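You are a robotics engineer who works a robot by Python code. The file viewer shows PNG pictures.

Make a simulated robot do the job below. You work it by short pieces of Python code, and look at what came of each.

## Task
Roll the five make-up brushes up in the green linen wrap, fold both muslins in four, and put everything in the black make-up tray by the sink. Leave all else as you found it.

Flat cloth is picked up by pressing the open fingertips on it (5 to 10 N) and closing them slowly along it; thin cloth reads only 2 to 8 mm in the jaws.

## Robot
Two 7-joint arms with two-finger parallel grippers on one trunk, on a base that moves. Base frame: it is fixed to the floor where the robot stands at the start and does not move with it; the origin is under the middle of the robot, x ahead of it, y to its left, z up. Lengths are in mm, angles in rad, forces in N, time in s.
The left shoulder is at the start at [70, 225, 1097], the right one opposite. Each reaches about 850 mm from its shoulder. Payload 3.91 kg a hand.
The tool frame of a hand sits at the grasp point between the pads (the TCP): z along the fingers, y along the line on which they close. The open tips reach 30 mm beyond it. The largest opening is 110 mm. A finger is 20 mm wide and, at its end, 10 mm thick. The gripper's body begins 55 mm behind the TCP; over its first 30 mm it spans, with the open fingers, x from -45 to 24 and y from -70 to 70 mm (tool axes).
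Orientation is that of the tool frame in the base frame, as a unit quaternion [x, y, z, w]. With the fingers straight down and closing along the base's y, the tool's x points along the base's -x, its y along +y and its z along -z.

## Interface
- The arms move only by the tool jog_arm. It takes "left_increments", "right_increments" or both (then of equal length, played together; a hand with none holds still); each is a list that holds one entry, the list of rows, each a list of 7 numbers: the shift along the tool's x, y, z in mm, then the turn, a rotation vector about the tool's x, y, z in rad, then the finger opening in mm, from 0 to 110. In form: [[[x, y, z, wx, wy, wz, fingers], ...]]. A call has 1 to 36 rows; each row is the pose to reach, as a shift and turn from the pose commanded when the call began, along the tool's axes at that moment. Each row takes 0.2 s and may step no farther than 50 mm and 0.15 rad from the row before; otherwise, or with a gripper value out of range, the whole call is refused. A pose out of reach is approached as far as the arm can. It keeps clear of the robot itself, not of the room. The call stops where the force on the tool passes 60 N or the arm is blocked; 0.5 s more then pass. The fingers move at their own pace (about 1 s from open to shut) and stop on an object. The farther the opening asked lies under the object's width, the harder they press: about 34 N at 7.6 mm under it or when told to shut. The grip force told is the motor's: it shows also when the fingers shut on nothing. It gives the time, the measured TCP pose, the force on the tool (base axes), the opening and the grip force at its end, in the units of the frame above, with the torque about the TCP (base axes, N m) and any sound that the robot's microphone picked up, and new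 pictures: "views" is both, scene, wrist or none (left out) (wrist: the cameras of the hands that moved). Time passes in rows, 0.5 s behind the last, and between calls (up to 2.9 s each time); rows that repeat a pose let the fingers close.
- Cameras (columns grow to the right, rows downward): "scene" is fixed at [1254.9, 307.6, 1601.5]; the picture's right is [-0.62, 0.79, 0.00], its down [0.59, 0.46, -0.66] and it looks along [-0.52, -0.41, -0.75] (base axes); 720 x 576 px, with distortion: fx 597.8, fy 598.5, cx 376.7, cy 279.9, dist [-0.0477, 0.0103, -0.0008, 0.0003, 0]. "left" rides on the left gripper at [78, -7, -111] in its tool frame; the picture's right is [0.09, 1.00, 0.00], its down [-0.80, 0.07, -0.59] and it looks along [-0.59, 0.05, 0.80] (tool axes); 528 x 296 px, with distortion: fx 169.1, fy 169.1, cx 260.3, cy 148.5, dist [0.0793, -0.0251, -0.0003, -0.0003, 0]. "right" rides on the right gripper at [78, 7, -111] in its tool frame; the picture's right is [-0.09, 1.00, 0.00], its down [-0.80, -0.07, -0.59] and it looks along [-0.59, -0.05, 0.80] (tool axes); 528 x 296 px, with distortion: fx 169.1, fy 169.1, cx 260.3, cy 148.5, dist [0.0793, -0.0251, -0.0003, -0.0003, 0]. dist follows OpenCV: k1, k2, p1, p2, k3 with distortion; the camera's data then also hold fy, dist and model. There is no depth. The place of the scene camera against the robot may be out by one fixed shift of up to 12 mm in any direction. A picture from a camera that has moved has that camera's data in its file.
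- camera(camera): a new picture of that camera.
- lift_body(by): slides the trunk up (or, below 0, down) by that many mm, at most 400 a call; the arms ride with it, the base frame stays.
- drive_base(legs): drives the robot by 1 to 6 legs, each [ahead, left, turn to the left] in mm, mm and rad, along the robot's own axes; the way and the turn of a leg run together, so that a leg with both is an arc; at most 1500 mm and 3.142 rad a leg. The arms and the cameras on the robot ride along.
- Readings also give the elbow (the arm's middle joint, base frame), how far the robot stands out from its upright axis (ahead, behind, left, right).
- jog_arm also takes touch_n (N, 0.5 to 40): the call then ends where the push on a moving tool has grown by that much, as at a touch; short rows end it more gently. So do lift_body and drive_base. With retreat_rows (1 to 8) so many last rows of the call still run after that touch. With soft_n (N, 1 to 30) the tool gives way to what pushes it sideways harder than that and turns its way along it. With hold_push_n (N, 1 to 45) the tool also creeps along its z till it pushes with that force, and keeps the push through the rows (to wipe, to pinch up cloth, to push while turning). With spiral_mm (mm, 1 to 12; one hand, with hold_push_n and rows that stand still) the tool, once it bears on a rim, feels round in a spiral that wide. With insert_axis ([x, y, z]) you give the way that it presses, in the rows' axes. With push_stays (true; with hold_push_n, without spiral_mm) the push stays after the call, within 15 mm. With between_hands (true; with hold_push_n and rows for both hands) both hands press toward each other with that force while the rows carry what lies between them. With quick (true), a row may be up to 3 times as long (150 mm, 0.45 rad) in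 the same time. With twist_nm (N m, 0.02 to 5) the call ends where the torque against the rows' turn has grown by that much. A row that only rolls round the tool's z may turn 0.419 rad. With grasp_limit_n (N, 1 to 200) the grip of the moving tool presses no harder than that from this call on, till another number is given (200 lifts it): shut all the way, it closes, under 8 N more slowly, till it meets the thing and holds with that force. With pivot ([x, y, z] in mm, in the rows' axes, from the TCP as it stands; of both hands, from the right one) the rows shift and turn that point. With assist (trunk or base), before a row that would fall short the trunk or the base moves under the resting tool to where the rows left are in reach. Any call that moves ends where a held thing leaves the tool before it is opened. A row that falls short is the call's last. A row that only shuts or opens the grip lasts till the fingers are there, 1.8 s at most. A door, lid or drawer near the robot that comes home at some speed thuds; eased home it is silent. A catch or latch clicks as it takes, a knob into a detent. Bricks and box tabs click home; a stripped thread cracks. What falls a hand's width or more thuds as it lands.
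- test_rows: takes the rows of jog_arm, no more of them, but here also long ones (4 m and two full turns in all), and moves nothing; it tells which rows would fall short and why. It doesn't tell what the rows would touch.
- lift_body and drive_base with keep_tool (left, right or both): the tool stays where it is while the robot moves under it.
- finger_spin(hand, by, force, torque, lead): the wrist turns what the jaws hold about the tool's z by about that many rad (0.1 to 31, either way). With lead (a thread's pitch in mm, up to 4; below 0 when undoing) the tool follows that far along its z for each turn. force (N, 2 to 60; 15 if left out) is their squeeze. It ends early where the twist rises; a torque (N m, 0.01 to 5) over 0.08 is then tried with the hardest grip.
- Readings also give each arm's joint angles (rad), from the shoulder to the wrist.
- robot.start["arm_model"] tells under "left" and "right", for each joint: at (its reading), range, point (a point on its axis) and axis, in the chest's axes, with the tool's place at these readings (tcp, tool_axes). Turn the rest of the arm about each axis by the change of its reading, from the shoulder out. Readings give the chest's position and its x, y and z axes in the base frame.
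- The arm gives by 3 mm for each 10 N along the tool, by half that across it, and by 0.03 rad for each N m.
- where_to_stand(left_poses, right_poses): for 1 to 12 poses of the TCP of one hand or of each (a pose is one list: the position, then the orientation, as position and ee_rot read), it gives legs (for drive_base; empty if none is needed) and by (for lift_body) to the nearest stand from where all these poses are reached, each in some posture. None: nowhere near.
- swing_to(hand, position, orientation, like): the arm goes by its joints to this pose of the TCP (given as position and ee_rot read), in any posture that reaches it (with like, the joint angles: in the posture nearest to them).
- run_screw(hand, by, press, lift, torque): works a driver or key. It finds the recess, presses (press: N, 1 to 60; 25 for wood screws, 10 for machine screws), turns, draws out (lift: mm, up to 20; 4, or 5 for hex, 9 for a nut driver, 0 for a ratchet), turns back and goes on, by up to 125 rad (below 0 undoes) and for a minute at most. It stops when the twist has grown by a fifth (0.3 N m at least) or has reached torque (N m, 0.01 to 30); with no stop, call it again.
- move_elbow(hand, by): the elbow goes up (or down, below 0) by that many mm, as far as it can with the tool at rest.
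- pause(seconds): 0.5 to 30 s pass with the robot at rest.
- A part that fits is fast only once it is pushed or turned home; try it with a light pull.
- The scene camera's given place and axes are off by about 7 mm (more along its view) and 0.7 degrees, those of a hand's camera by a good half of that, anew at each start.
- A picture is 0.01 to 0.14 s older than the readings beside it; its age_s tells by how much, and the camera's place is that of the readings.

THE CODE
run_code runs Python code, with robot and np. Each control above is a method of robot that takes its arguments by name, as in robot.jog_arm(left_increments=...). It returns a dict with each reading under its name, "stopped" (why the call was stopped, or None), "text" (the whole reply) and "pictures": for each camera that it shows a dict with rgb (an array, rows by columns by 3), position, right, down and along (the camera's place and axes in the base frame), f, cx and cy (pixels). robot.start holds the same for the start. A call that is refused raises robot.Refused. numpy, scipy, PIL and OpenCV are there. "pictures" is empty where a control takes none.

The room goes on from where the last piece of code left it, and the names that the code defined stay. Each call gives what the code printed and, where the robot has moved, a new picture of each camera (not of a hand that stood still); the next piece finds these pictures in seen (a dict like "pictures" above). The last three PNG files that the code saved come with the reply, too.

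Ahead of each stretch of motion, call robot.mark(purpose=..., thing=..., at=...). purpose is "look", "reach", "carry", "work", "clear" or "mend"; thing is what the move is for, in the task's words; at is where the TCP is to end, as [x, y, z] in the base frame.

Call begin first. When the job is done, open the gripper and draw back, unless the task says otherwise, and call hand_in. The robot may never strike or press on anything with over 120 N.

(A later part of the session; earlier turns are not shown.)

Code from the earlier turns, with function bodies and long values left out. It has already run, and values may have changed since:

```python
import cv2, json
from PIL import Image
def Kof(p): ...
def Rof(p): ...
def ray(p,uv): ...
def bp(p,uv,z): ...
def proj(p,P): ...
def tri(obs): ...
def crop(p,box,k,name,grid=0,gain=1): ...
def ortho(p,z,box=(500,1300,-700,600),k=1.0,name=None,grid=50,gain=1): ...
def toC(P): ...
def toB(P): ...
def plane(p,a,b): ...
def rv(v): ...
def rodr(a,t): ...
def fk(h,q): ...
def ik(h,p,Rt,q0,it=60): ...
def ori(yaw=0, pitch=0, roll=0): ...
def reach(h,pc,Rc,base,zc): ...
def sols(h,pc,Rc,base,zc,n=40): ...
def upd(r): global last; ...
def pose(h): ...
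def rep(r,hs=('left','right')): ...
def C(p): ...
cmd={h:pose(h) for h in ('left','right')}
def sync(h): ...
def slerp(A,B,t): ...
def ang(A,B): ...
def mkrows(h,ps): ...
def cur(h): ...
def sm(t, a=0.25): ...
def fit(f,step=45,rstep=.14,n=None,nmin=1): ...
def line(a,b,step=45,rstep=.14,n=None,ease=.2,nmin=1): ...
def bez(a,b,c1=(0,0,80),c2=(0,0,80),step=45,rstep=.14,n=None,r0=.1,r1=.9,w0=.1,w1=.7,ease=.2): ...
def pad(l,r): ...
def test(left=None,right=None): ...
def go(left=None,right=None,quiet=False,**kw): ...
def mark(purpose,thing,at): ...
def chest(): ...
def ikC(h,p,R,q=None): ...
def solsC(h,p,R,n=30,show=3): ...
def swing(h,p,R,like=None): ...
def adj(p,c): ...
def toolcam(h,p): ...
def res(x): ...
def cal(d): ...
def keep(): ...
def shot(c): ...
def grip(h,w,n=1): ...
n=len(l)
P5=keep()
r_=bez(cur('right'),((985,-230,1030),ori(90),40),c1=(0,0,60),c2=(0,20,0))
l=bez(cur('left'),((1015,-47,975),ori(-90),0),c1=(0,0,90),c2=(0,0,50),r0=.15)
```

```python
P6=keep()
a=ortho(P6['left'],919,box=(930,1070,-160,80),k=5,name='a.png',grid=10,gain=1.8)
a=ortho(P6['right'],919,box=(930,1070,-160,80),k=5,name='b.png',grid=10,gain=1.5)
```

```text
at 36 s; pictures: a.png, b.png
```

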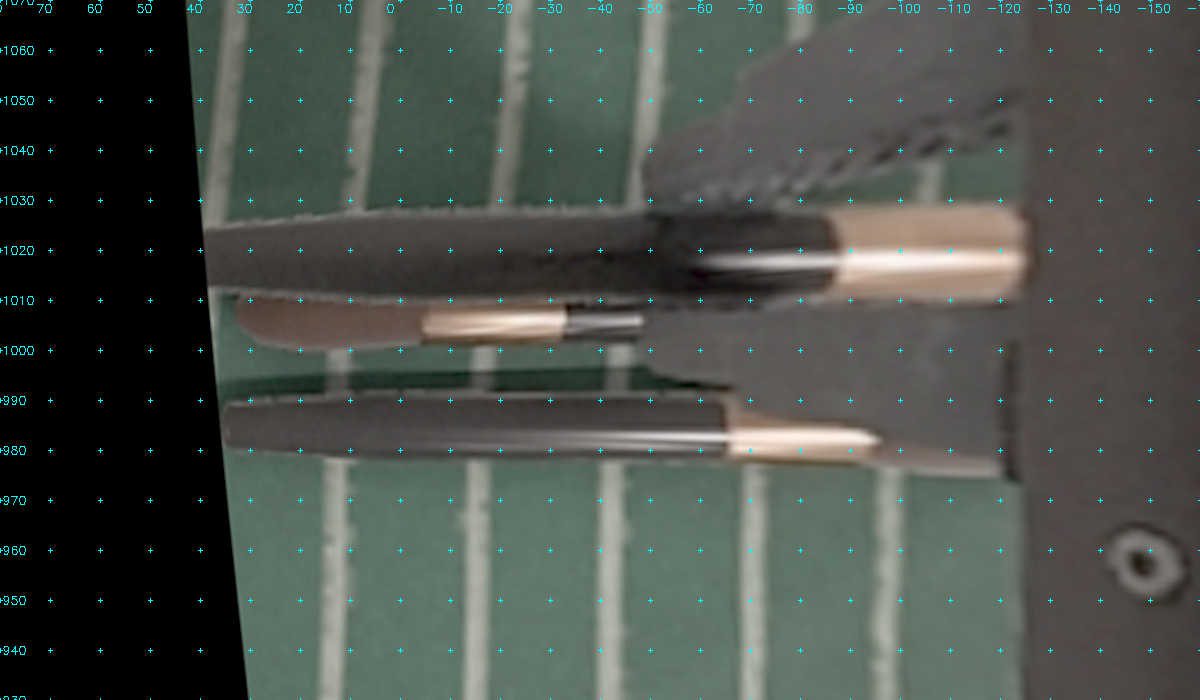

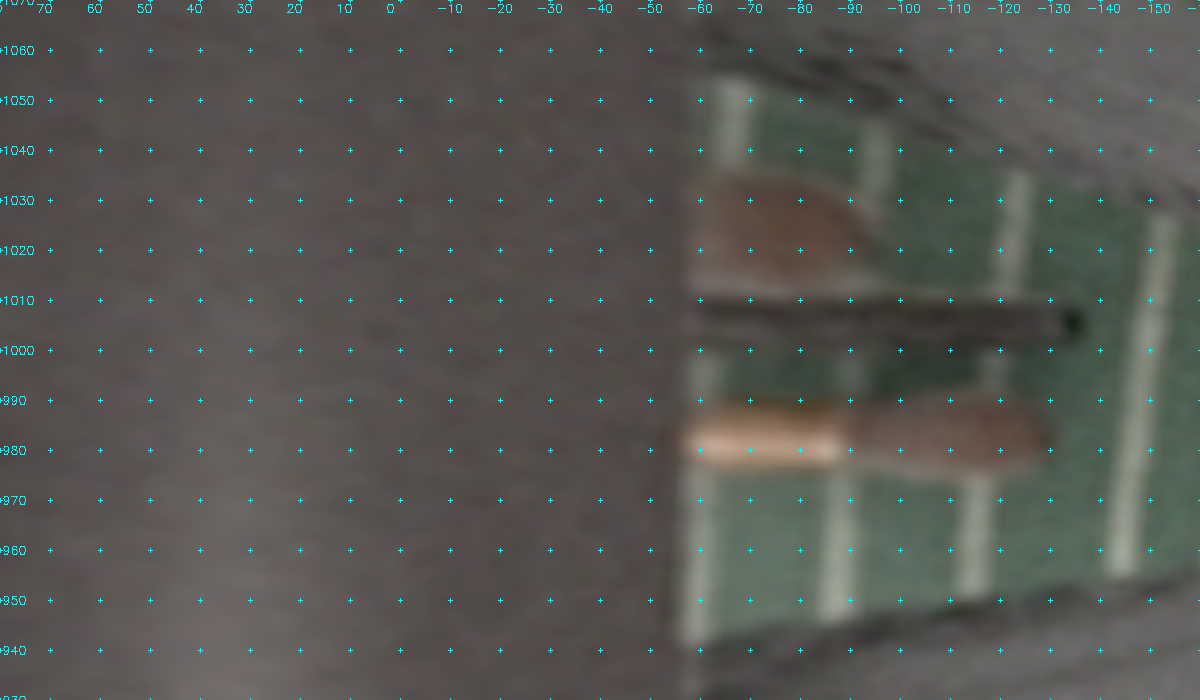

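```python
def via(h,pts,R=None,w=None,step=12):
    out=[];a=cur(h)
    for p in pts:
        b=(np.array(p,float),a[1] if R is None else R,a[2] if w is None else w)
        out+=line(a,b,step=step,ease=0);a=b
    return out
mark('carry','make-up brush',(1015,-47,959))
l=via('left',[(1034,-47,964),(1035,-47,947)],step=14)
a=l[-1]
for p,st in(((1024,-47,947),5),((1024,-47,958),12),((1014.5,-47,958.5),10)):
    b=(np.array(p,float),a[1],0);l+=line(a,b,step=st,ease=0);a=b
r=go(l)
r=go(grip('left',27))
mark('reach','make-up brush',(960,143,941))
l=bez(cur('left'),((960,143,941),ori(-2),32),c1=(0,0,70),c2=(0,0,100),r0=.12,r1=.85)
r=go(l)
r=go(grip('left',0))
```

```text
t 38.3 stopped None
  left [1014.3  -46.9  958.8] z [ 0. -0. -1.] x [-0.  1. -0.] F [ 0.8  1.1 -0.1] w 17.3 gf 12.7 q [ 1.89  0.37 -2.06  1.84 -1.13  0.18  1.44]
t 39.1 stopped None
  left [1015.   -46.7  959.1] z [ 0. -0. -1.] x [-0.  1. -0.] F [0.7 1.4 0.9] w 27.3 gf 0.0 q [ 1.89  0.37 -2.06  1.83 -1.14  0.19  1.44]
t 43.7 stopped None
  left [960.  143.  940.6] z [-0. -0. -1.] x [-1.    0.03  0.  ] F [-1.2 -0.   1.1] w 30.3 gf 0.1 q [ 1.96  1.03 -2.22  2.14 -1.2   0.    2.58]
t 45.5 stopped None
  left [960.2 142.5 941.2] z [-0.01 -0.   -1.  ] x [-1.    0.03  0.01] F [-1.4  0.6  0.2] w 13.0 gf 14.6 q [ 1.96  1.03 -2.22  2.13 -1.21  0.01  2.58]
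at 45 s; pictures: scene, left
```

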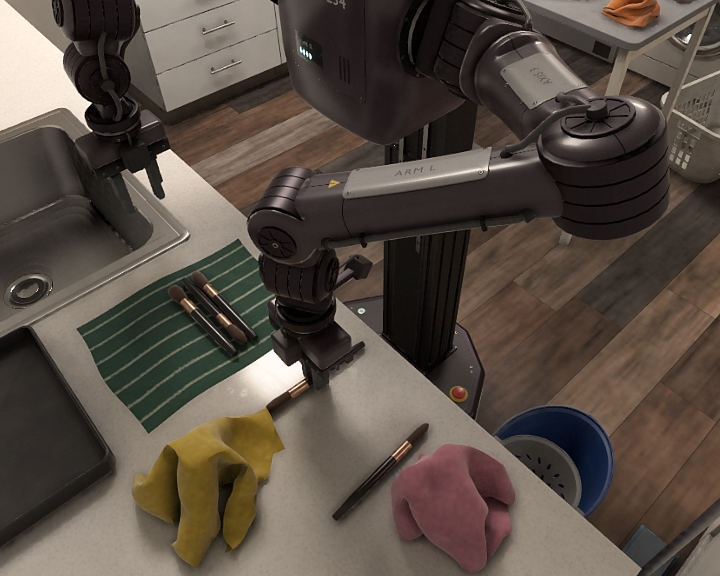

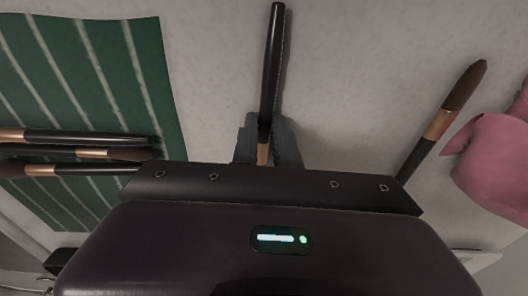

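```python
P7=keep()
a=ortho(P7['scene'],919,box=(930,1070,-160,80),k=5,name='a.png',grid=10,gain=1.8)
a=ortho(P7['left'],919,box=(930,1070,-160,80),k=5,name='b.png',grid=10,gain=1.8)
```

```text
at 45 s; pictures: a.png, b.png
```

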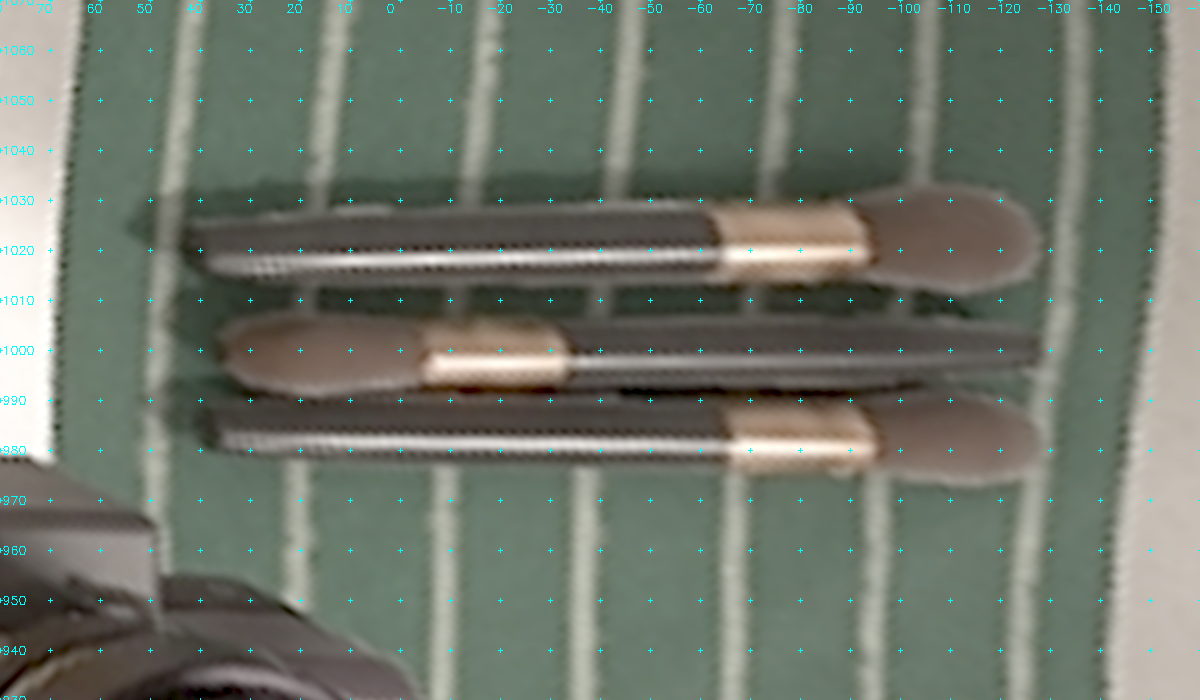

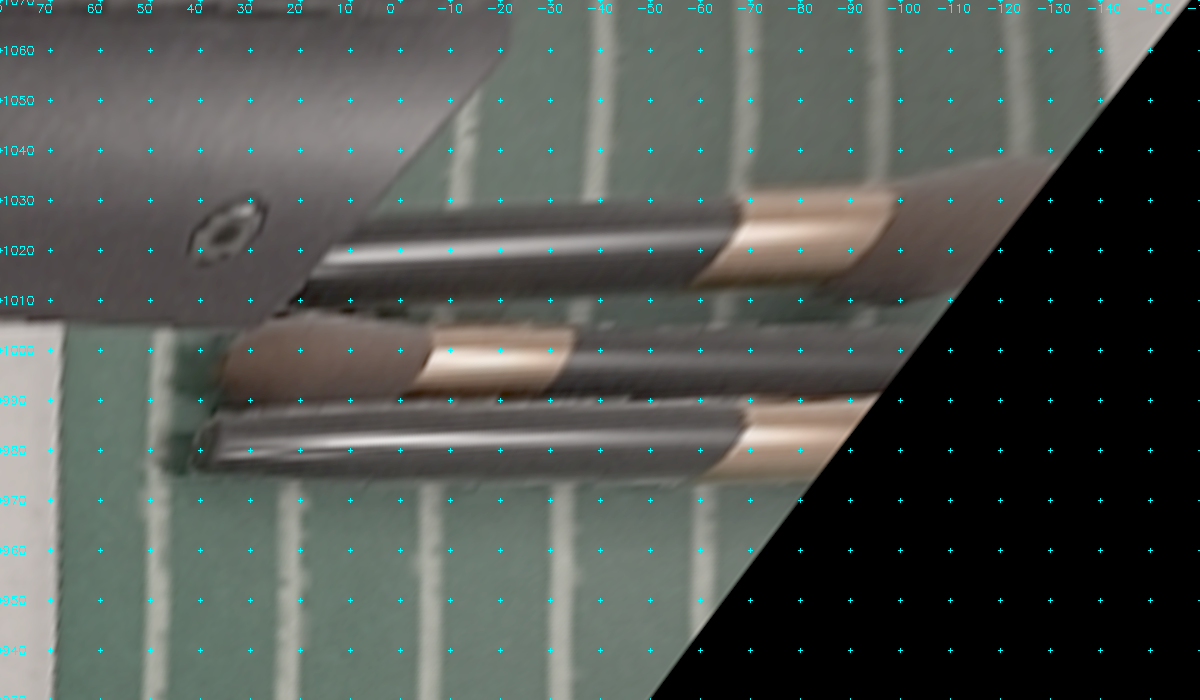

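```python
mark('carry','make-up brush',(1008.5,-46,960))
l=bez(cur('left'),((1008.5,-46,959.5),ori(-90),0),c1=(0,0,75),c2=(0,0,65),r0=.12,r1=.85)
r=go(l)
r=go(grip('left',22))
mark('reach','make-up brush',(984,297,941))
l=bez(cur('left'),((984,297,941),ori(3),26),c1=(0,0,80),c2=(0,0,130),r0=.12,r1=.8)
r=go(l[:-3])
```

```text
t 50.1 stopped None
  left [1008.6  -45.4  959.2] z [-0. -0. -1.] x [ 0.  1. -0.] F [0.2 0.3 1. ] w 13.0 gf 14.2 q [ 1.93  0.35 -2.11  1.86 -1.09  0.21  1.47]
t 50.8 stopped None
  left [1008.7  -45.6  959.9] z [-0.01 -0.   -1.  ] x [ 0.  1. -0.] F [0.6 0.4 1.1] w 22.0 gf 0.1 q [ 1.93  0.35 -2.11  1.86 -1.09  0.22  1.47]
t 55.4 stopped None
  left [984.7 291.  968.3] z [ 0. -0. -1.] x [-1.   -0.05 -0.  ] F [0.1 0.6 0. ] w 25.0 gf 0.1 q [ 2.14  1.34 -2.3   1.88 -1.37  0.06  2.13]
at 55 s; pictures: scene, left
```

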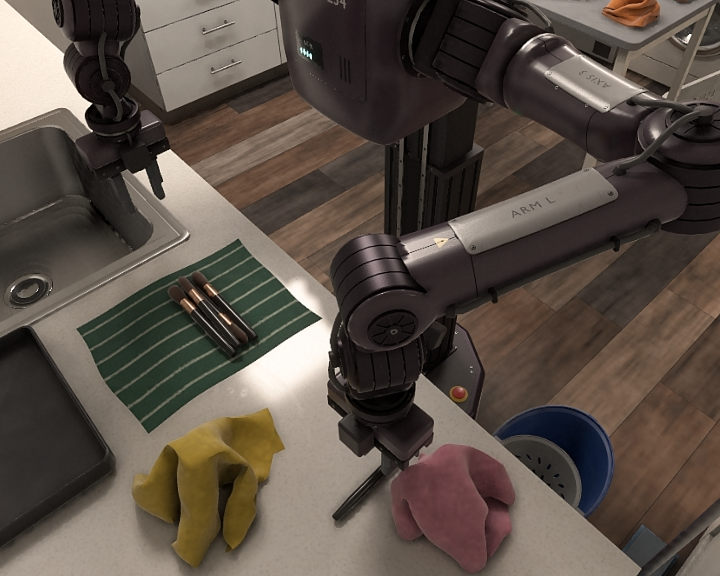

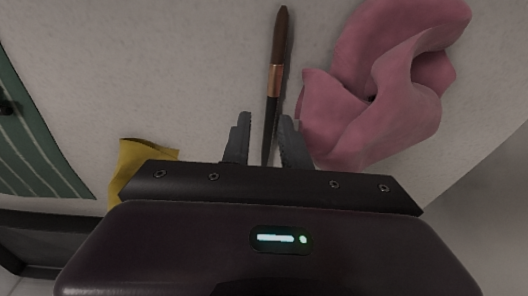

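```python
P8=keep()
a=ortho(P8['left'],914,box=(880,1100,240,480),k=4,name='a.png',grid=20,gain=1.6)
a=ortho(P8['scene'],922,box=(930,1070,-160,80),k=5,name='b.png',grid=10,gain=1.8)
```

```text
at 55 s; pictures: a.png, b.png
```

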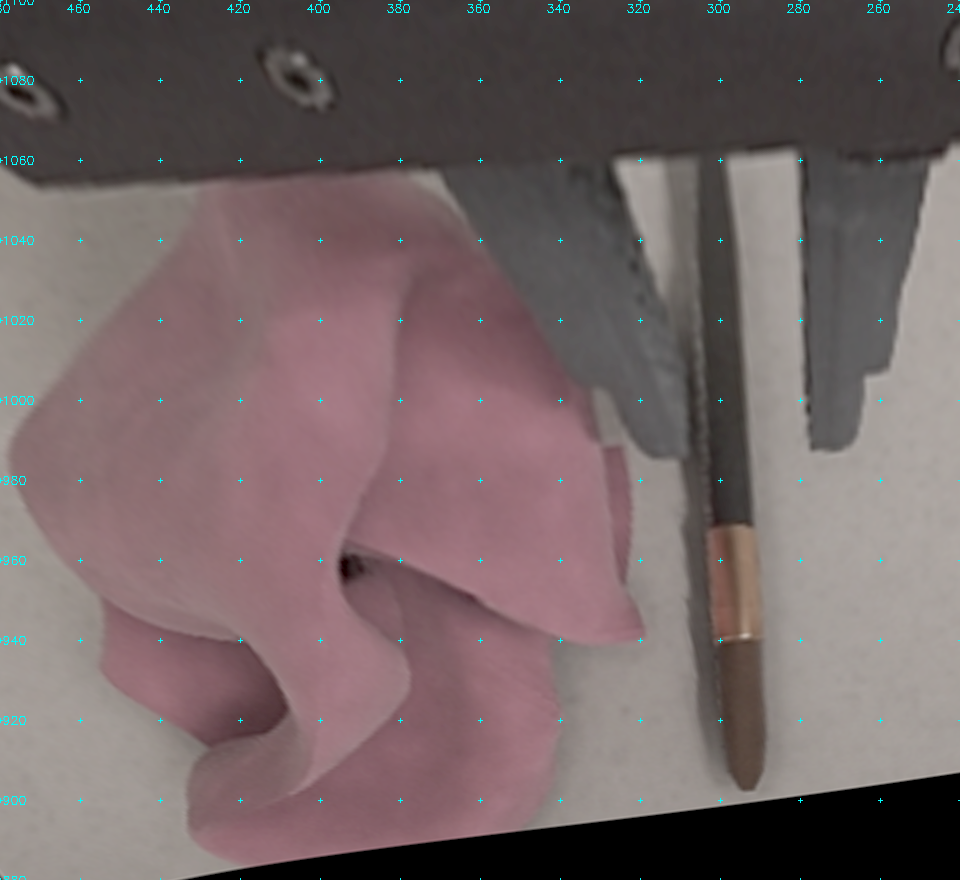

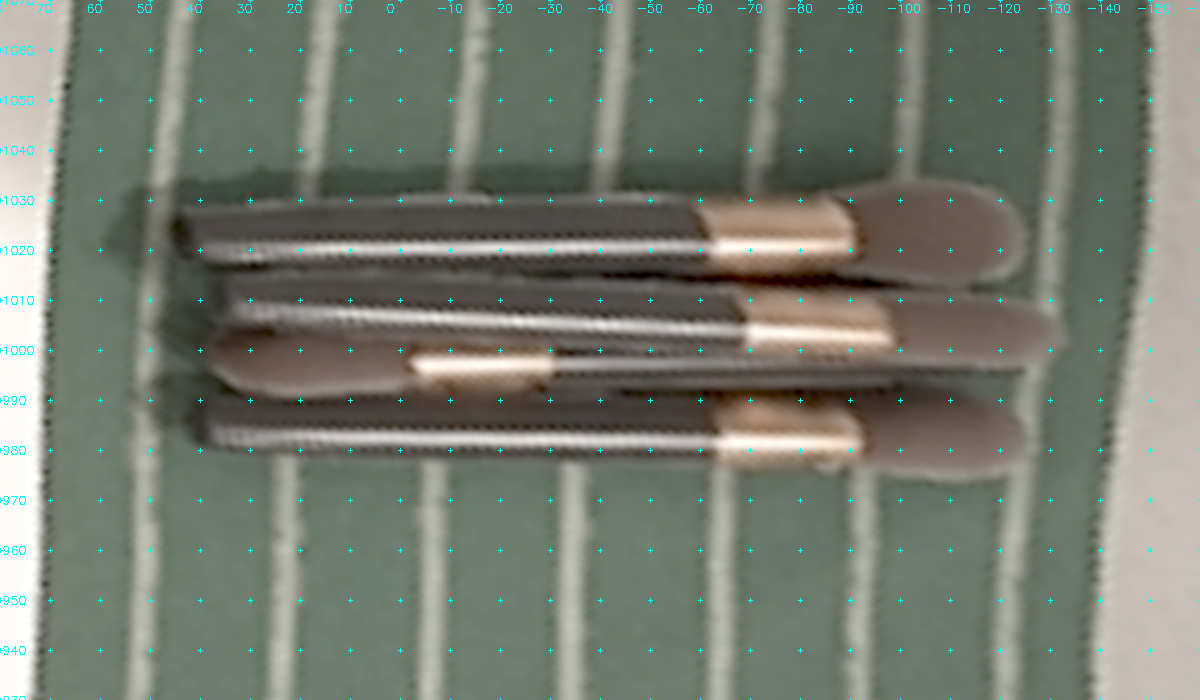

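```python
mark('reach','make-up brush',(986,296.5,940.5))
r=go(line(cur('left'),((986,296.5,940.5),ori(3),24),step=12))
r=go(grip('left',0))
mark('carry','make-up brush',(990.5,-46,965))
l=bez(cur('left'),((990.5,-46,965),ori(-90),0),c1=(0,0,120),c2=(0,0,70),r0=.25,r1=.88)
r=go(l)
r=go(grip('left',21))
```

```text
t 56.4 stopped None
  left [985.7 296.4 940. ] z [ 0. -0. -1.] x [-1.   -0.05 -0.  ] F [0.1 0.5 1.9] w 25.0 gf 0.1 q [ 2.06  1.33 -2.31  1.85 -1.29  0.04  2.1 ]
t 57.8 stopped None
  left [986.7 296.4 940.2] z [-0.  0. -1.] x [-1.   -0.05  0.  ] F [-0.8  0.9  0.8] w 11.3 gf 13.9 q [ 2.06  1.32 -2.31  1.84 -1.28  0.04  2.11]
t 63.1 stopped None
  left [990.1 -46.  964.9] z [-0. -0. -1.] x [-0.  1. -0.] F [0.7 0.3 1.5] w 11.2 gf 13.4 q [ 1.93  0.39 -2.07  1.93 -1.12  0.19  1.51]
t 63.6 stopped None
  left [990.5 -45.7 965.2] z [-0. -0. -1.] x [-0.  1. -0.] F [0.3 0.6 1.9] w 21.2 gf 0.0 q [ 1.93  0.39 -2.07  1.93 -1.12  0.19  1.51]
at 64 s; pictures: scene, left
```

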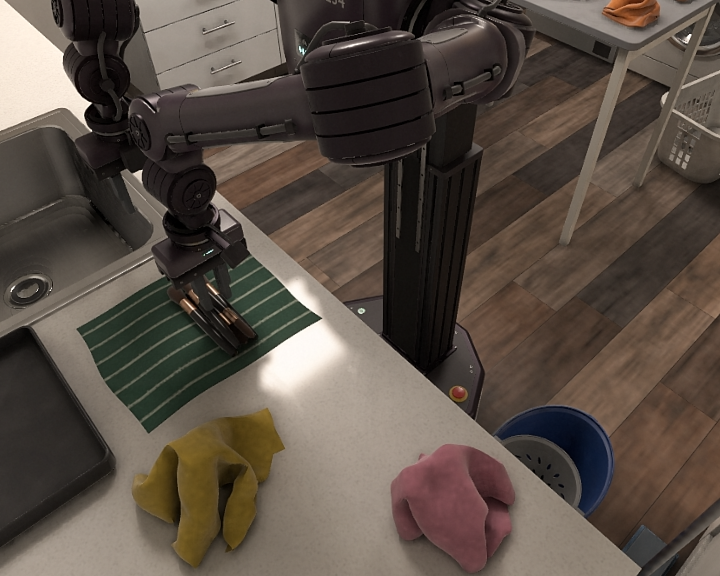

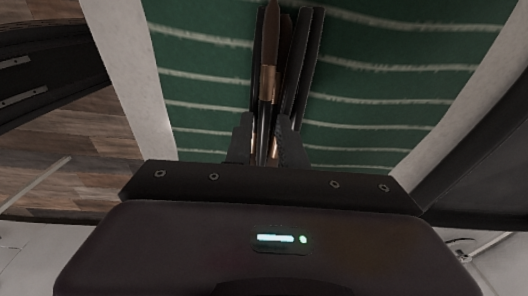

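```python
P9=keep()
def gmask(im):
    im=im.astype(int); return (im[...,1]>im[...,0]+6)
o=ortho(P9['scene'],909,box=(860,940,-180,100),k=4,grid=0)
m=gmask(o)
for v in (50,28,0,-50,-100,-118,-140):
    c=int((100-v)*4); rows=np.where(m[:,c-2:c+3].mean(1)>.5)[0]; print(v,940-(rows.max()+1)/4 if len(rows) else None)
mark('reach','green linen wrap',(916,28,955))
l=bez(cur('left'),((916,28,955),ori(-90),36),c1=(0,0,40),c2=(0,0,40),w0=.35,w1=.9,step=25)
r_=bez(cur('right'),((912,-118,955),ori(90),36),c1=(0,0,0.1),c2=(0,0,40),n=len(l)+2)
r=go(l,r_)
```

```text
50 894.0
28 895.0
0 894.5
-50 891.5
-100 892.75
-118 None
-140 None
t 66.4 stopped None
  left [916.1  27.4 954.9] z [ 0. -0. -1.] x [-0.  1. -0.] F [-0.8  2.1  1.2] w 35.4 gf 0.1 q [ 1.97  0.66 -2.14  2.28 -1.13  0.03  1.53]
  right [ 912.3 -118.8  954.8] z [ 0. -0. -1.] x [-0. -1.  0.] F [ 0.3 -0.7  2. ] w 36.1 gf 0.2 q [ 1.86  0.2  -1.96  2.05 -1.16  0.1   1.81]
at 66 s; pictures: scene, right, left
```

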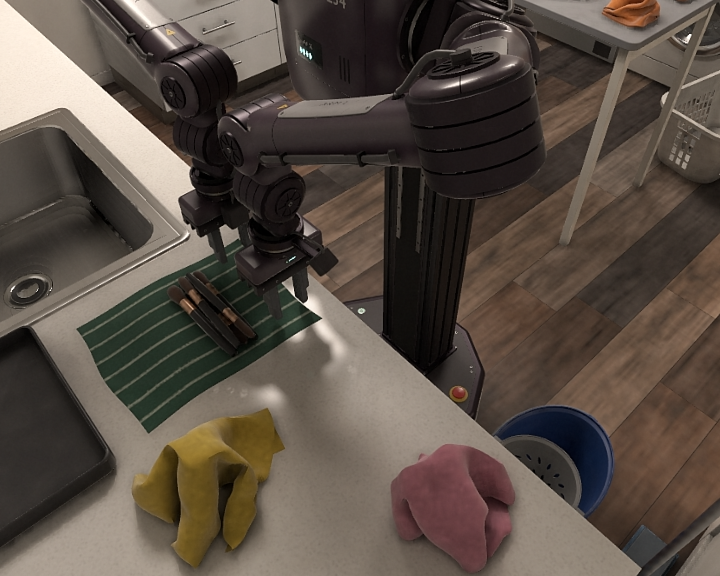

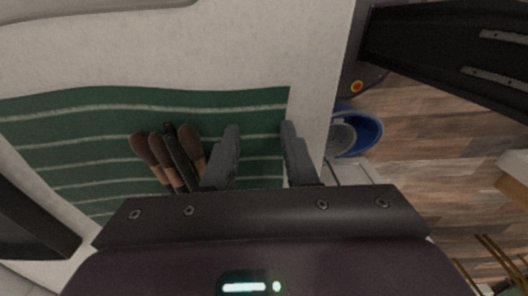

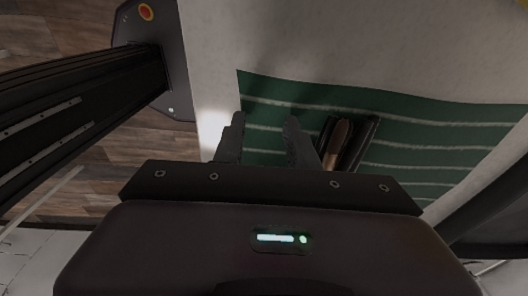

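```python
P10=keep()
a=ortho(P10['left'],909,box=(860,1060,-40,100),k=5,grid=10,gain=1.8)
b=ortho(P10['right'],909,box=(860,1060,-190,-50),k=5,grid=10,gain=1.3)
Image.fromarray(np.hstack([a,b])).save('a.png')
```

```text
at 66 s; pictures: a.png
```

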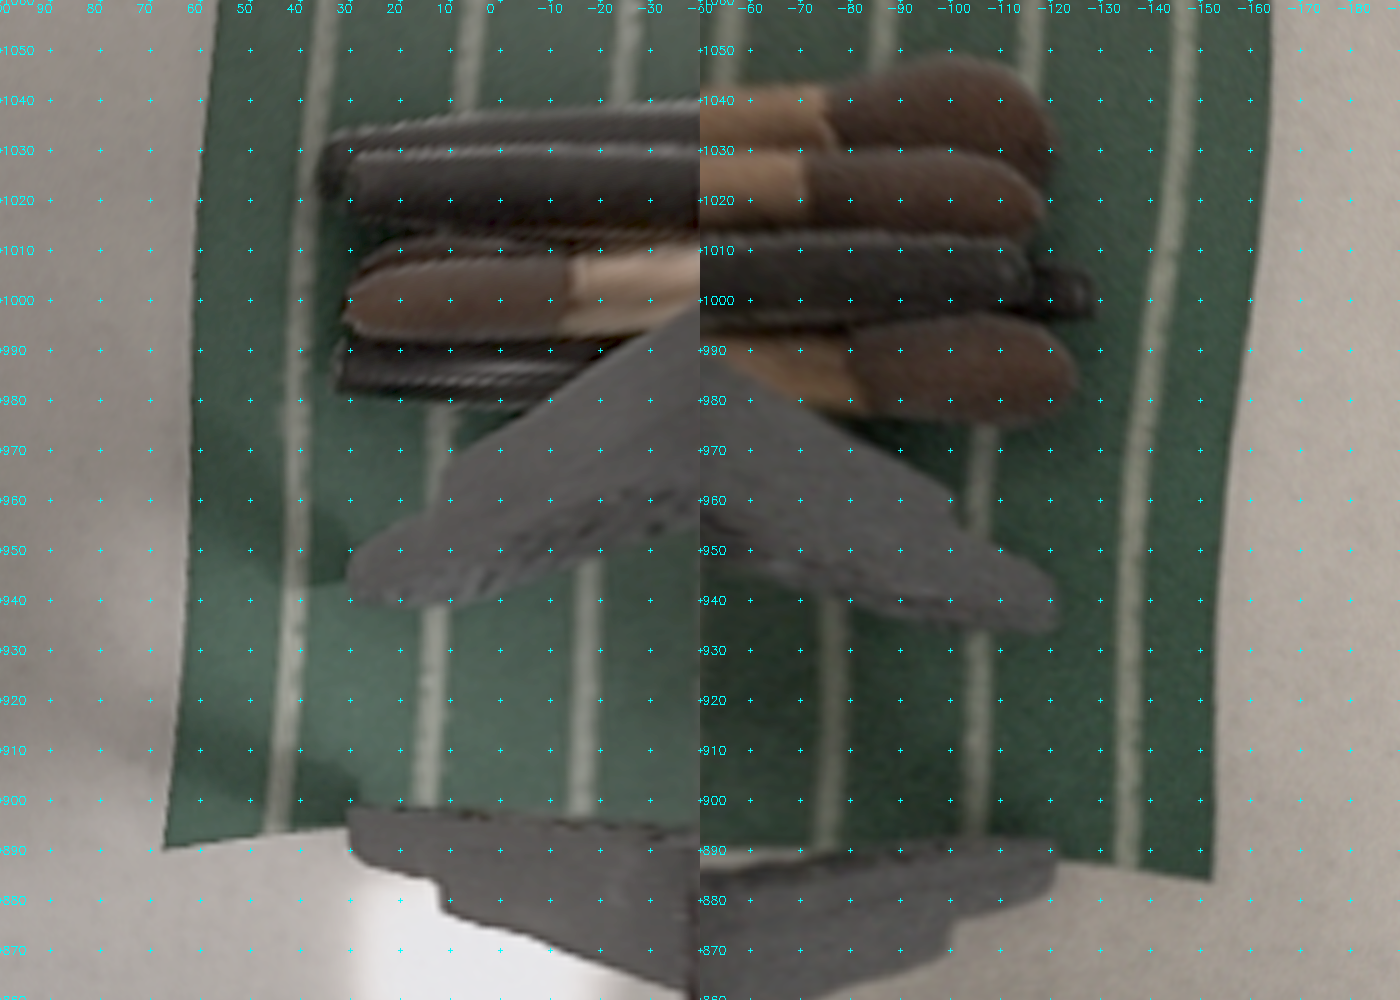

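```python
mark('work','green linen wrap',(936,28,941))
l=line(cur('left'),((920,28,942),ori(-90),36),step=8);r_=line(cur('right'),((913,-116,942),ori(90),36),n=len(l))
r=go(l,r_)
def pinch_rows(h,w0,shift,wait=4,dw=4,tail=3):
    p,R,_=cur(h);out=[(p,R,w0)]*wait;n=int(np.ceil(w0/dw))
    for i in range(1,n+1): out.append((p+np.array(shift,float)*i/n,R,w0*(1-i/n)))
    return out+[out[-1]]*tail
r=go(pinch_rows('left',36,(15,0,0)),pinch_rows('right',36,(15,0,0)),hold_push_n=7,grasp_limit_n=20)
print(r['text'][:400])
```

```text
t 67.2 stopped None
  left [920.2  27.5 941.9] z [ 0. -0. -1.] x [-0.  1. -0.] F [-1.   0.   0.8] w 35.2 gf 0.0 q [ 1.94  0.65 -2.16  2.25 -1.11  0.    1.51]
  right [ 913.4 -117.3  941.9] z [ 0. -0. -1.] x [-0. -1.  0.] F [ 0.4 -0.4  2.6] w 36.1 gf 0.1 q [ 1.83  0.19 -1.98  2.02 -1.15  0.07  1.8 ]
t 70.5 stopped None
  left [934.9  27.5 941.4] z [-0.01 -0.   -1.  ] x [ 0.01  1.   -0.  ] F [-3.3 -0.1  7.3] w 2.2 gf 20.9 q [ 1.93  0.65 -2.16  2.19 -1.11  0.03  1.46]
  right [ 927.9 -116.9  941.6] z [-0. -0. -1.] x [ 0. -1.  0.] F [-2.4  0.7  6.9] w 6.5 gf 19.4 q [ 1.82  0.2  -1.98  1.97 -1.14  0.09  1.74]
time: 70.5
left_position: [926.1, -130.9, 941.4]
left_ee_rot: [0.767, 0.642, -0.004, -0.002]
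left_contact_force: [-3.3, 0.5, 7.3]
left_mean force: [-3.35, 0.64, 7.4]
left_torque: [-0.31, 0.02, 0.04]
left_grip_width: 2.2
left_finger_force: 20.9
left_joint angles: [1.927, 0.648, -2.159, 2.19, -1.11, 0.031, 1.461]
left_elbow: [916.0, 126.0, 1333.0]
right_position: [894.8, -272.0, 941.6]
right_ee_rot:
at 71 s; pictures: scene, right, left
```

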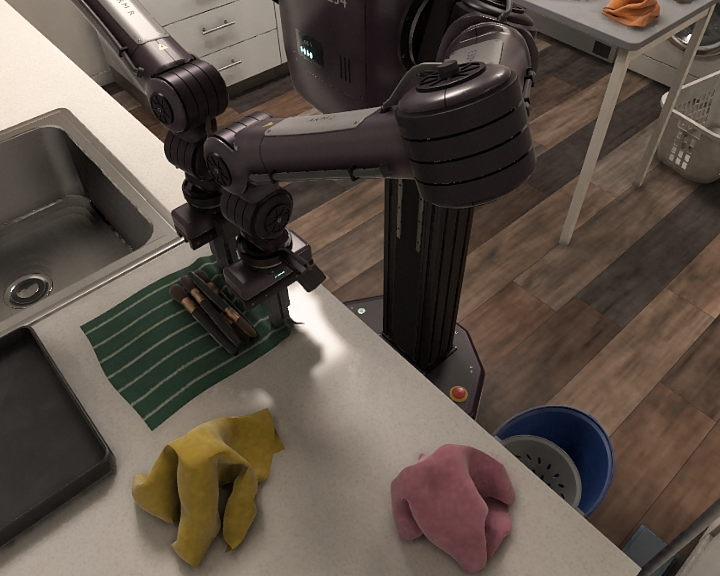

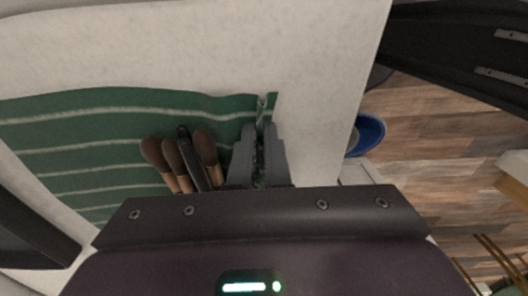

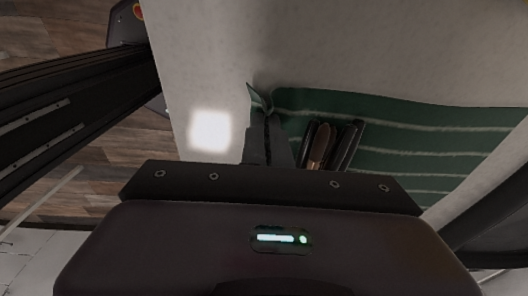

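```python
P11=keep()
def two(P,bl,br,k,name='a.png',gl=1.9,gr=1.4,grid=0):
    crop(P['left'],bl,k,'_l.png',gain=gl,grid=grid);crop(P['right'],br,k,'_r.png',gain=gr,grid=grid)
    a=np.array(Image.open('_l.png'));b=np.array(Image.open('_r.png'));import os;os.remove('_l.png');os.remove('_r.png')
    H=max(len(a),len(b));f=lambda x:np.pad(x,((0,H-len(x)),(0,4),(0,0)))
    Image.fromarray(np.hstack([f(a),f(b)])).save(name)
two(P11,(220,60,380,180),(130,70,300,195),5)
crop(P11['scene'],(140,220,340,390),6,'b.png',gain=1.6)
```

```text
at 71 s; pictures: a.png, b.png
```

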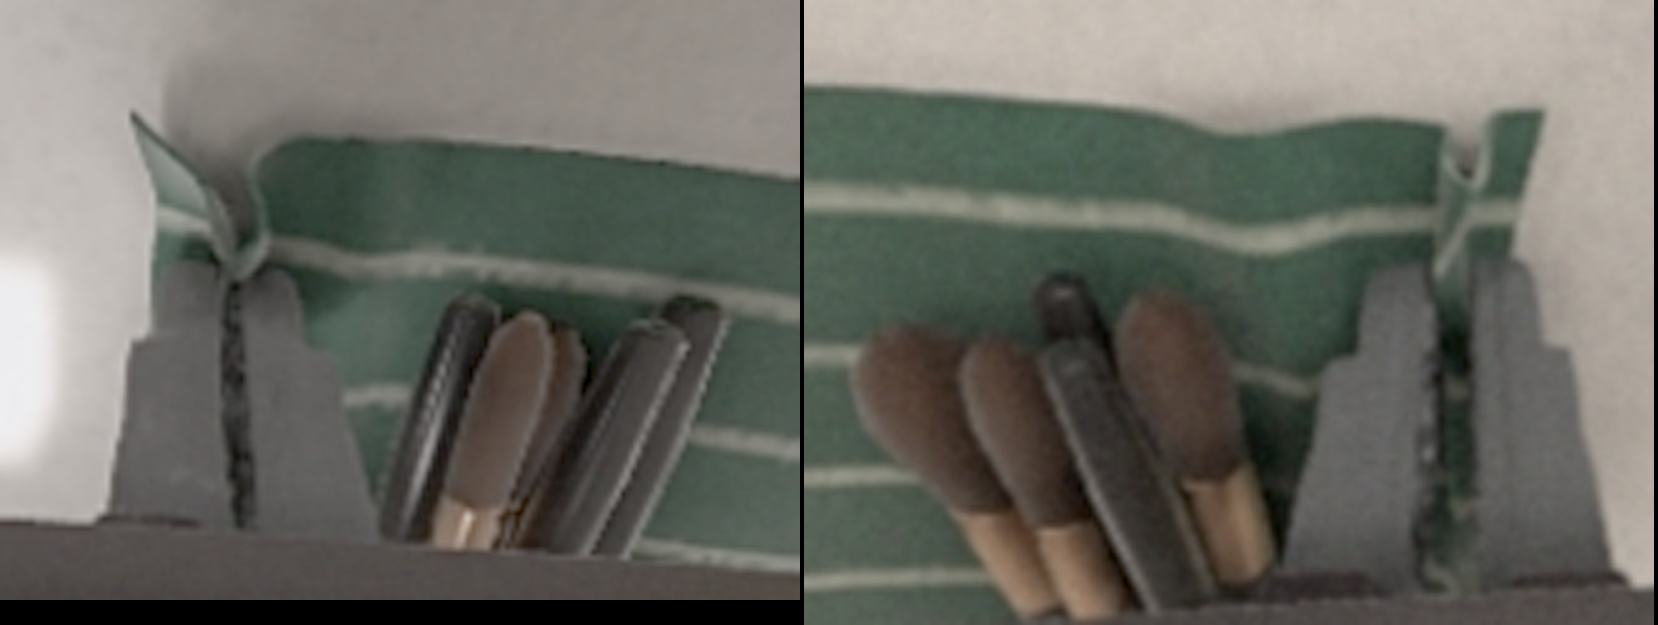

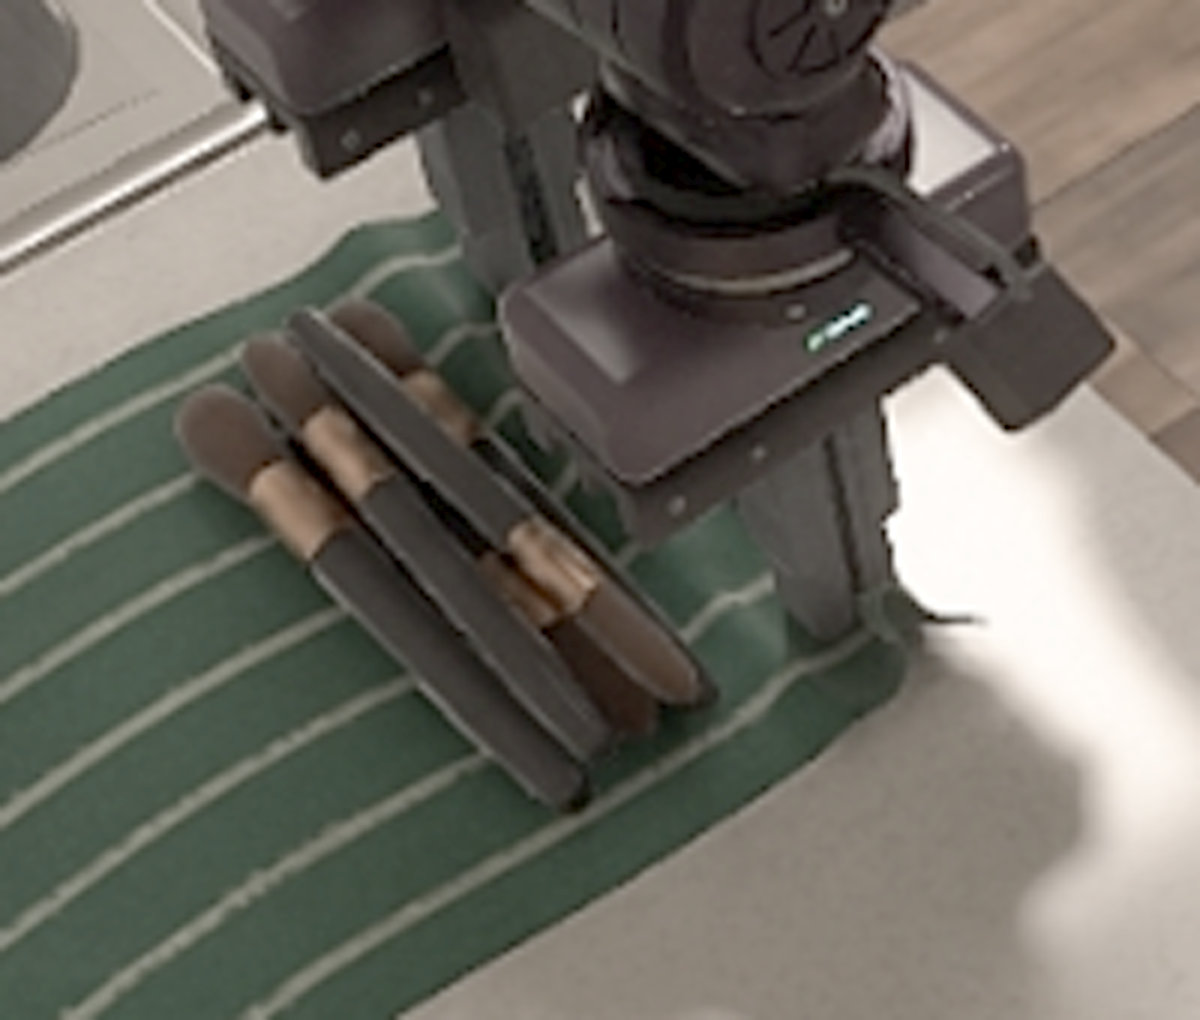

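```python
from scipy.interpolate import CubicSpline, PchipInterpolator
YAW={'left':-90,'right':90}
def tipw(h,tip,pitch,w,yaw=None,d=30,roll=0):
    R=ori(YAW[h] if yaw is None else yaw,pitch,roll); return (np.array(tip,float)-d*R[:,2],R,w)
def tip(h,d=30): p,R=cmd[h]; return p+d*R[:,2]
def spl(h,keys,n,ease=.15,d=30):
    # keys: (u,v,z,pitch,w[,yaw]) of the fingertip point
    K=np.array([list(k)+([YAW[h]] if len(k)<6 else []) for k in keys],float)
    ds=np.linalg.norm(np.diff(K[:,:3],axis=0),axis=1)+.5*np.abs(np.diff(K[:,3]))+.5*np.abs(np.diff(K[:,5]))+.2*np.abs(np.diff(K[:,4]))+1e-3
    t=np.r_[0,np.cumsum(ds)];f=PchipInterpolator(t/t[-1],K)
    out=[]
    for i in range(1,n+1):
        k=f(sm(i/n,ease) if ease else i/n); out.append(tipw(h,k[:3],k[3],float(np.clip(k[4],0,110)),k[5],d))
    return out
tl,tr=tip('left'),tip('right')
l=spl('left',[(*tl,0,0),(943,27.5,928,-5,0),(958,27.5,942,-13,0),(976,27.5,948,-21,0),(992,27.5,946,-27,0),(1003,27.5,943,-30,0)],12)
r_=spl('right',[(*tr,0,0),(938,-117,930,-5,0),(955,-117,945,-13,0),(976,-117,951,-21,0),(994,-117,948,-27,0),(1006,-117,943,-30,0)],12)
t=test(l,r_)
mark('work','green linen wrap',l[-1][0])
r=go(l,r_)
```

```text
every row is in reach
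t 73.8 stopped None
  left [1017.5   27.9  967.5] z [-0.49 -0.   -0.87] x [-0.01  1.    0.  ] F [-0.4 -1.  -1.1] w 2.2 gf 20.6 q [ 2.03  0.21 -2.49  1.52 -1.    0.96  1.15]
  right [1021.7 -118.2  967.3] z [-0.49  0.   -0.87] x [-0.01 -1.    0.  ] F [-1.1  1.2  0.9] w 6.2 gf 18.2 q [ 1.83 -0.06 -2.22  1.2  -1.26  0.96  1.15]
at 74 s; pictures: scene, right, left
```

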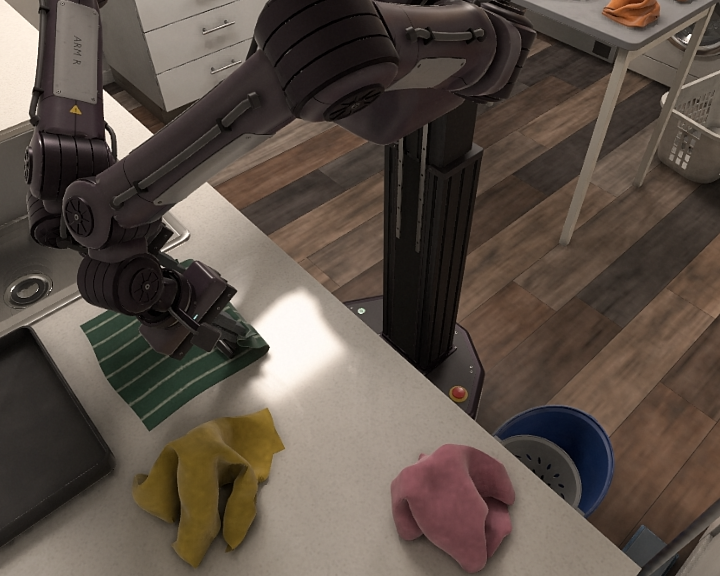

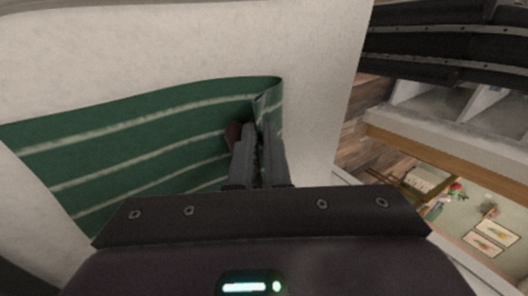

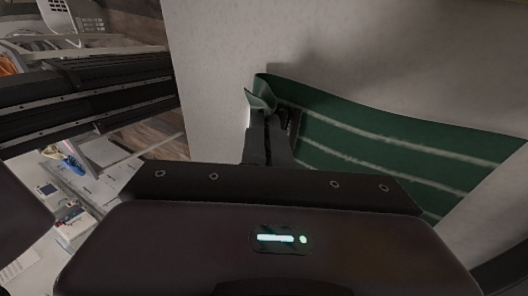

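```python
P12=keep()
def overlay(p,pts,col=(255,0,255)):
    q=dict(p);im=p['rgb'].copy()
    for u,v in proj(p,pts): 
        if 0<=u<im.shape[1] and 0<=v<im.shape[0]: im[int(round(v)),int(round(u))]=col
    q['rgb']=im;return q
two(P12,(220,55,340,170),(200,60,320,190),7,grid=20)
crop(P12['scene'],(140,240,300,400),7,'b.png',gain=1.7,grid=20)
```

```text
at 74 s; pictures: a.png, b.png
```

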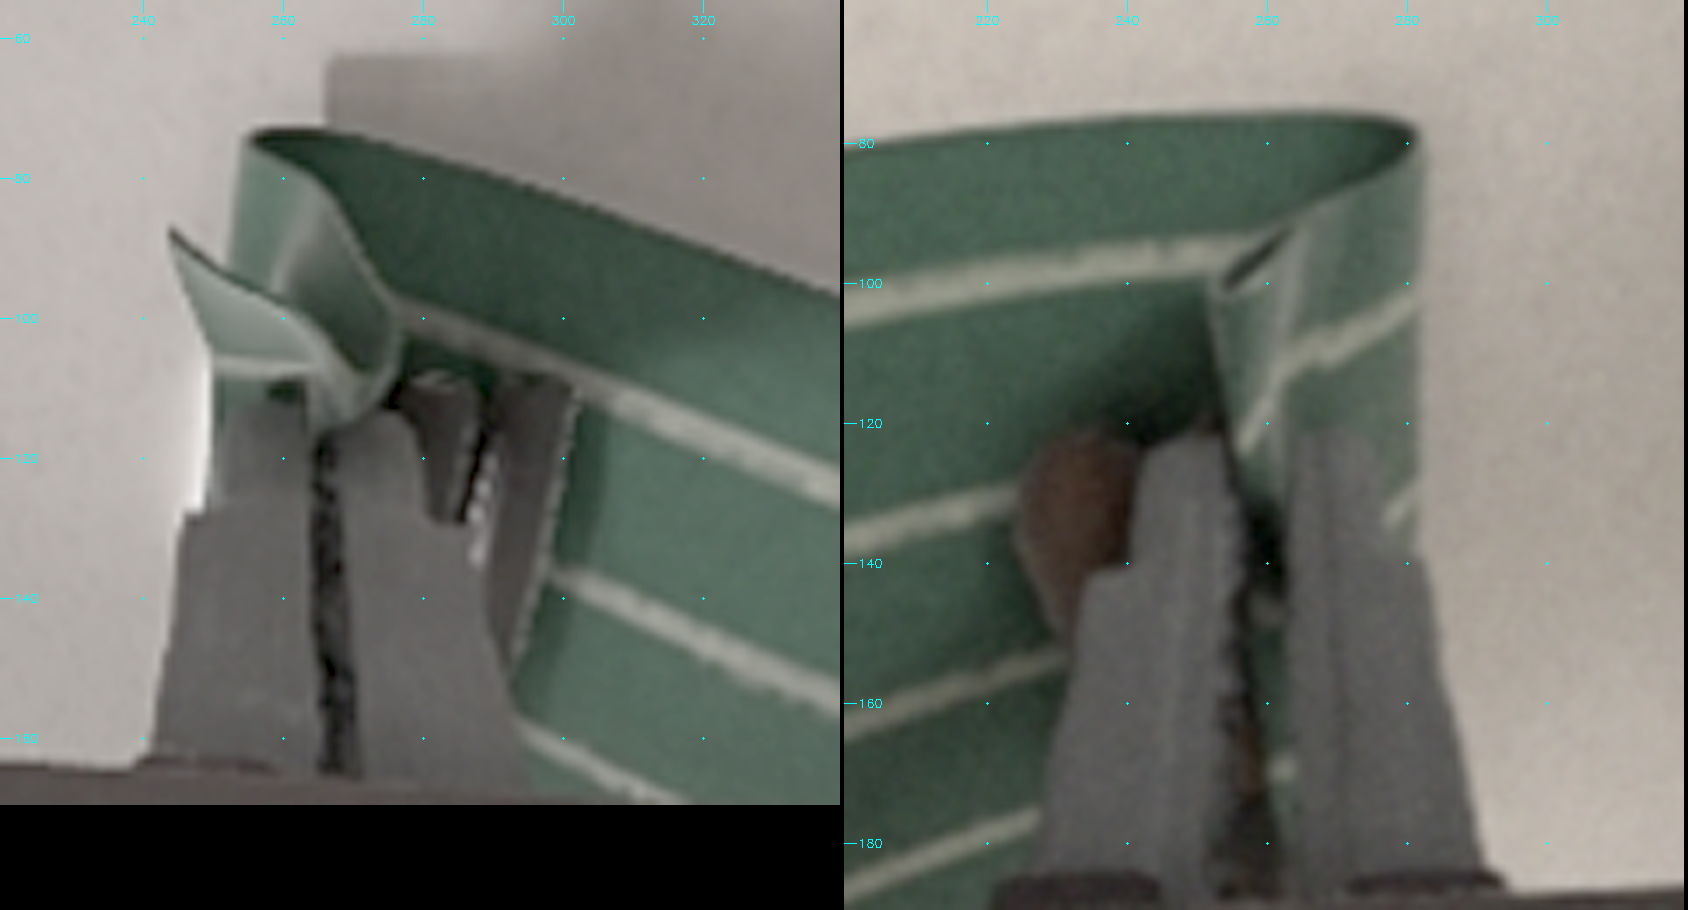

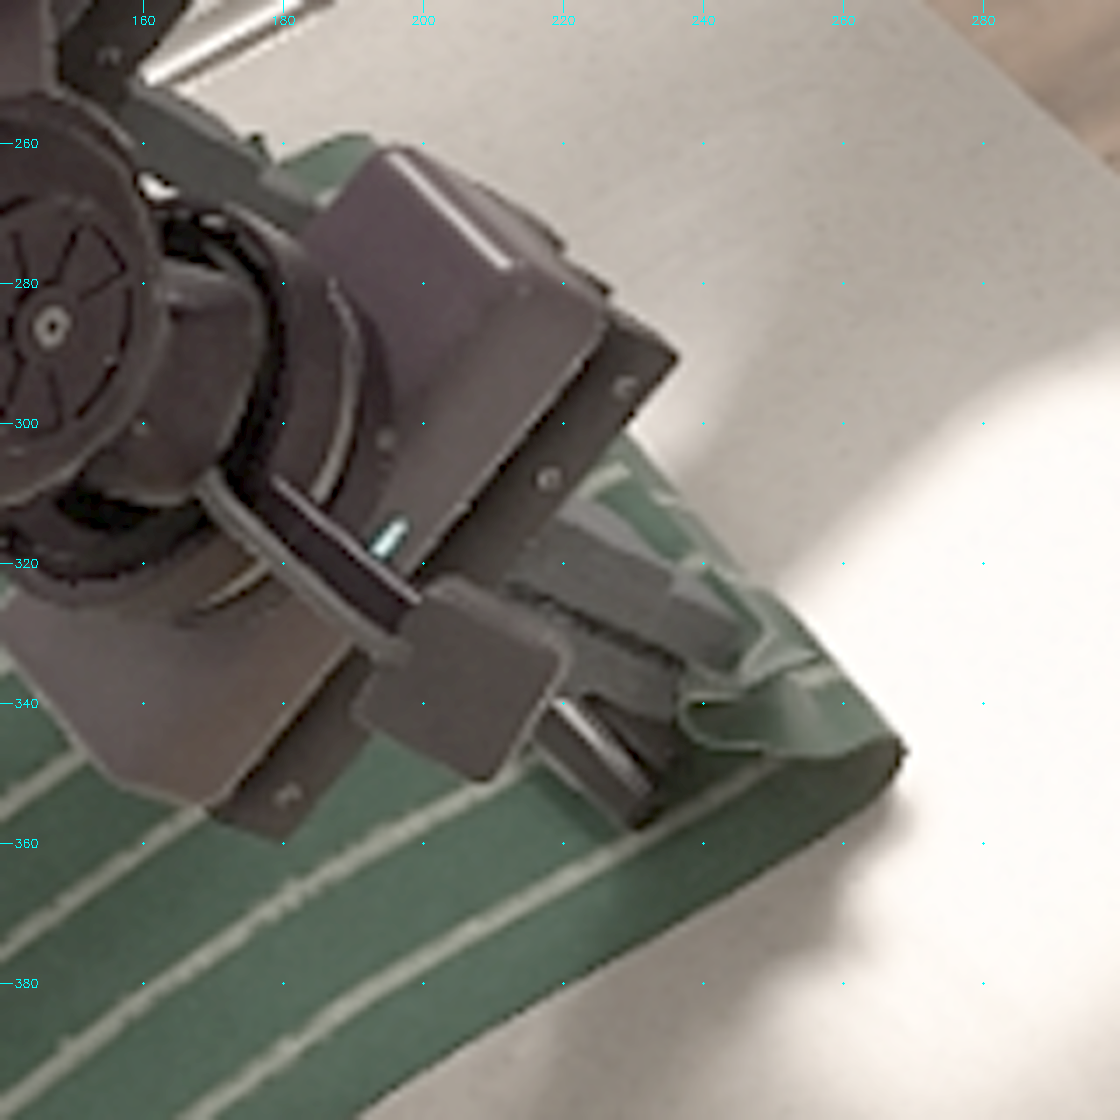

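```python
def side(p,v,box=(940,1100,895,990),k=6,gain=1.6,grid=10):
    u0,u1,z0,z1=box;W=int((u1-u0)*k);H=int((z1-z0)*k)
    Uu,Zz=np.meshgrid(u0+(np.arange(W)+.5)/k,z1-(np.arange(H)+.5)/k)
    P=np.c_[Uu.ravel(),np.full(Uu.size,float(v)),Zz.ravel()]
    c=(P-np.array(p['position']))@Rof(p).T
    zc=np.maximum(c[:,2],1e-3); a=c[:,0]/zc;b=c[:,1]/zc;r2=a*a+b*b
    k1,k2,p1,p2,k3=p['dist'];f=1+k1*r2+k2*r2*r2
    uu=p['f']*(a*f+2*p1*a*b+p2*(r2+2*a*a))+p['cx']; vv=p['fy']*(b*f+p1*(r2+2*b*b)+2*p2*a*b)+p['cy']
    bad=(c[:,2]<1)|(r2>3.3);uu[bad]=-50
    o=cv2.remap(p['rgb'],uu.reshape(H,W).astype(np.float32),vv.reshape(H,W).astype(np.float32),cv2.INTER_CUBIC)
    o=np.ascontiguousarray((255*(o/255.)**(1/gain)).astype(np.uint8))
    for x in range(int(np.ceil(u0/grid))*grid,int(u1),grid):
        if x%(2*grid)==0: cv2.putText(o,str(x),(int((x-u0)*k)-14,12),0,.4,(0,255,255),1)
        for z in range(int(np.ceil(z0/grid))*grid,int(z1),grid):
            cv2.drawMarker(o,(int((x-u0)*k),int((z1-z)*k)),(0,255,255),0,4,1); cv2.putText(o,str(z),(2,int((z1-z)*k)+4),0,.4,(0,255,255),1)
    return o
Image.fromarray(np.hstack([side(P12['scene'],63,(950,1080,895,985)),side(P12['scene'],38,(950,1080,895,985))])).save('a.png')
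```

```text
at 74 s; pictures: a.png
```

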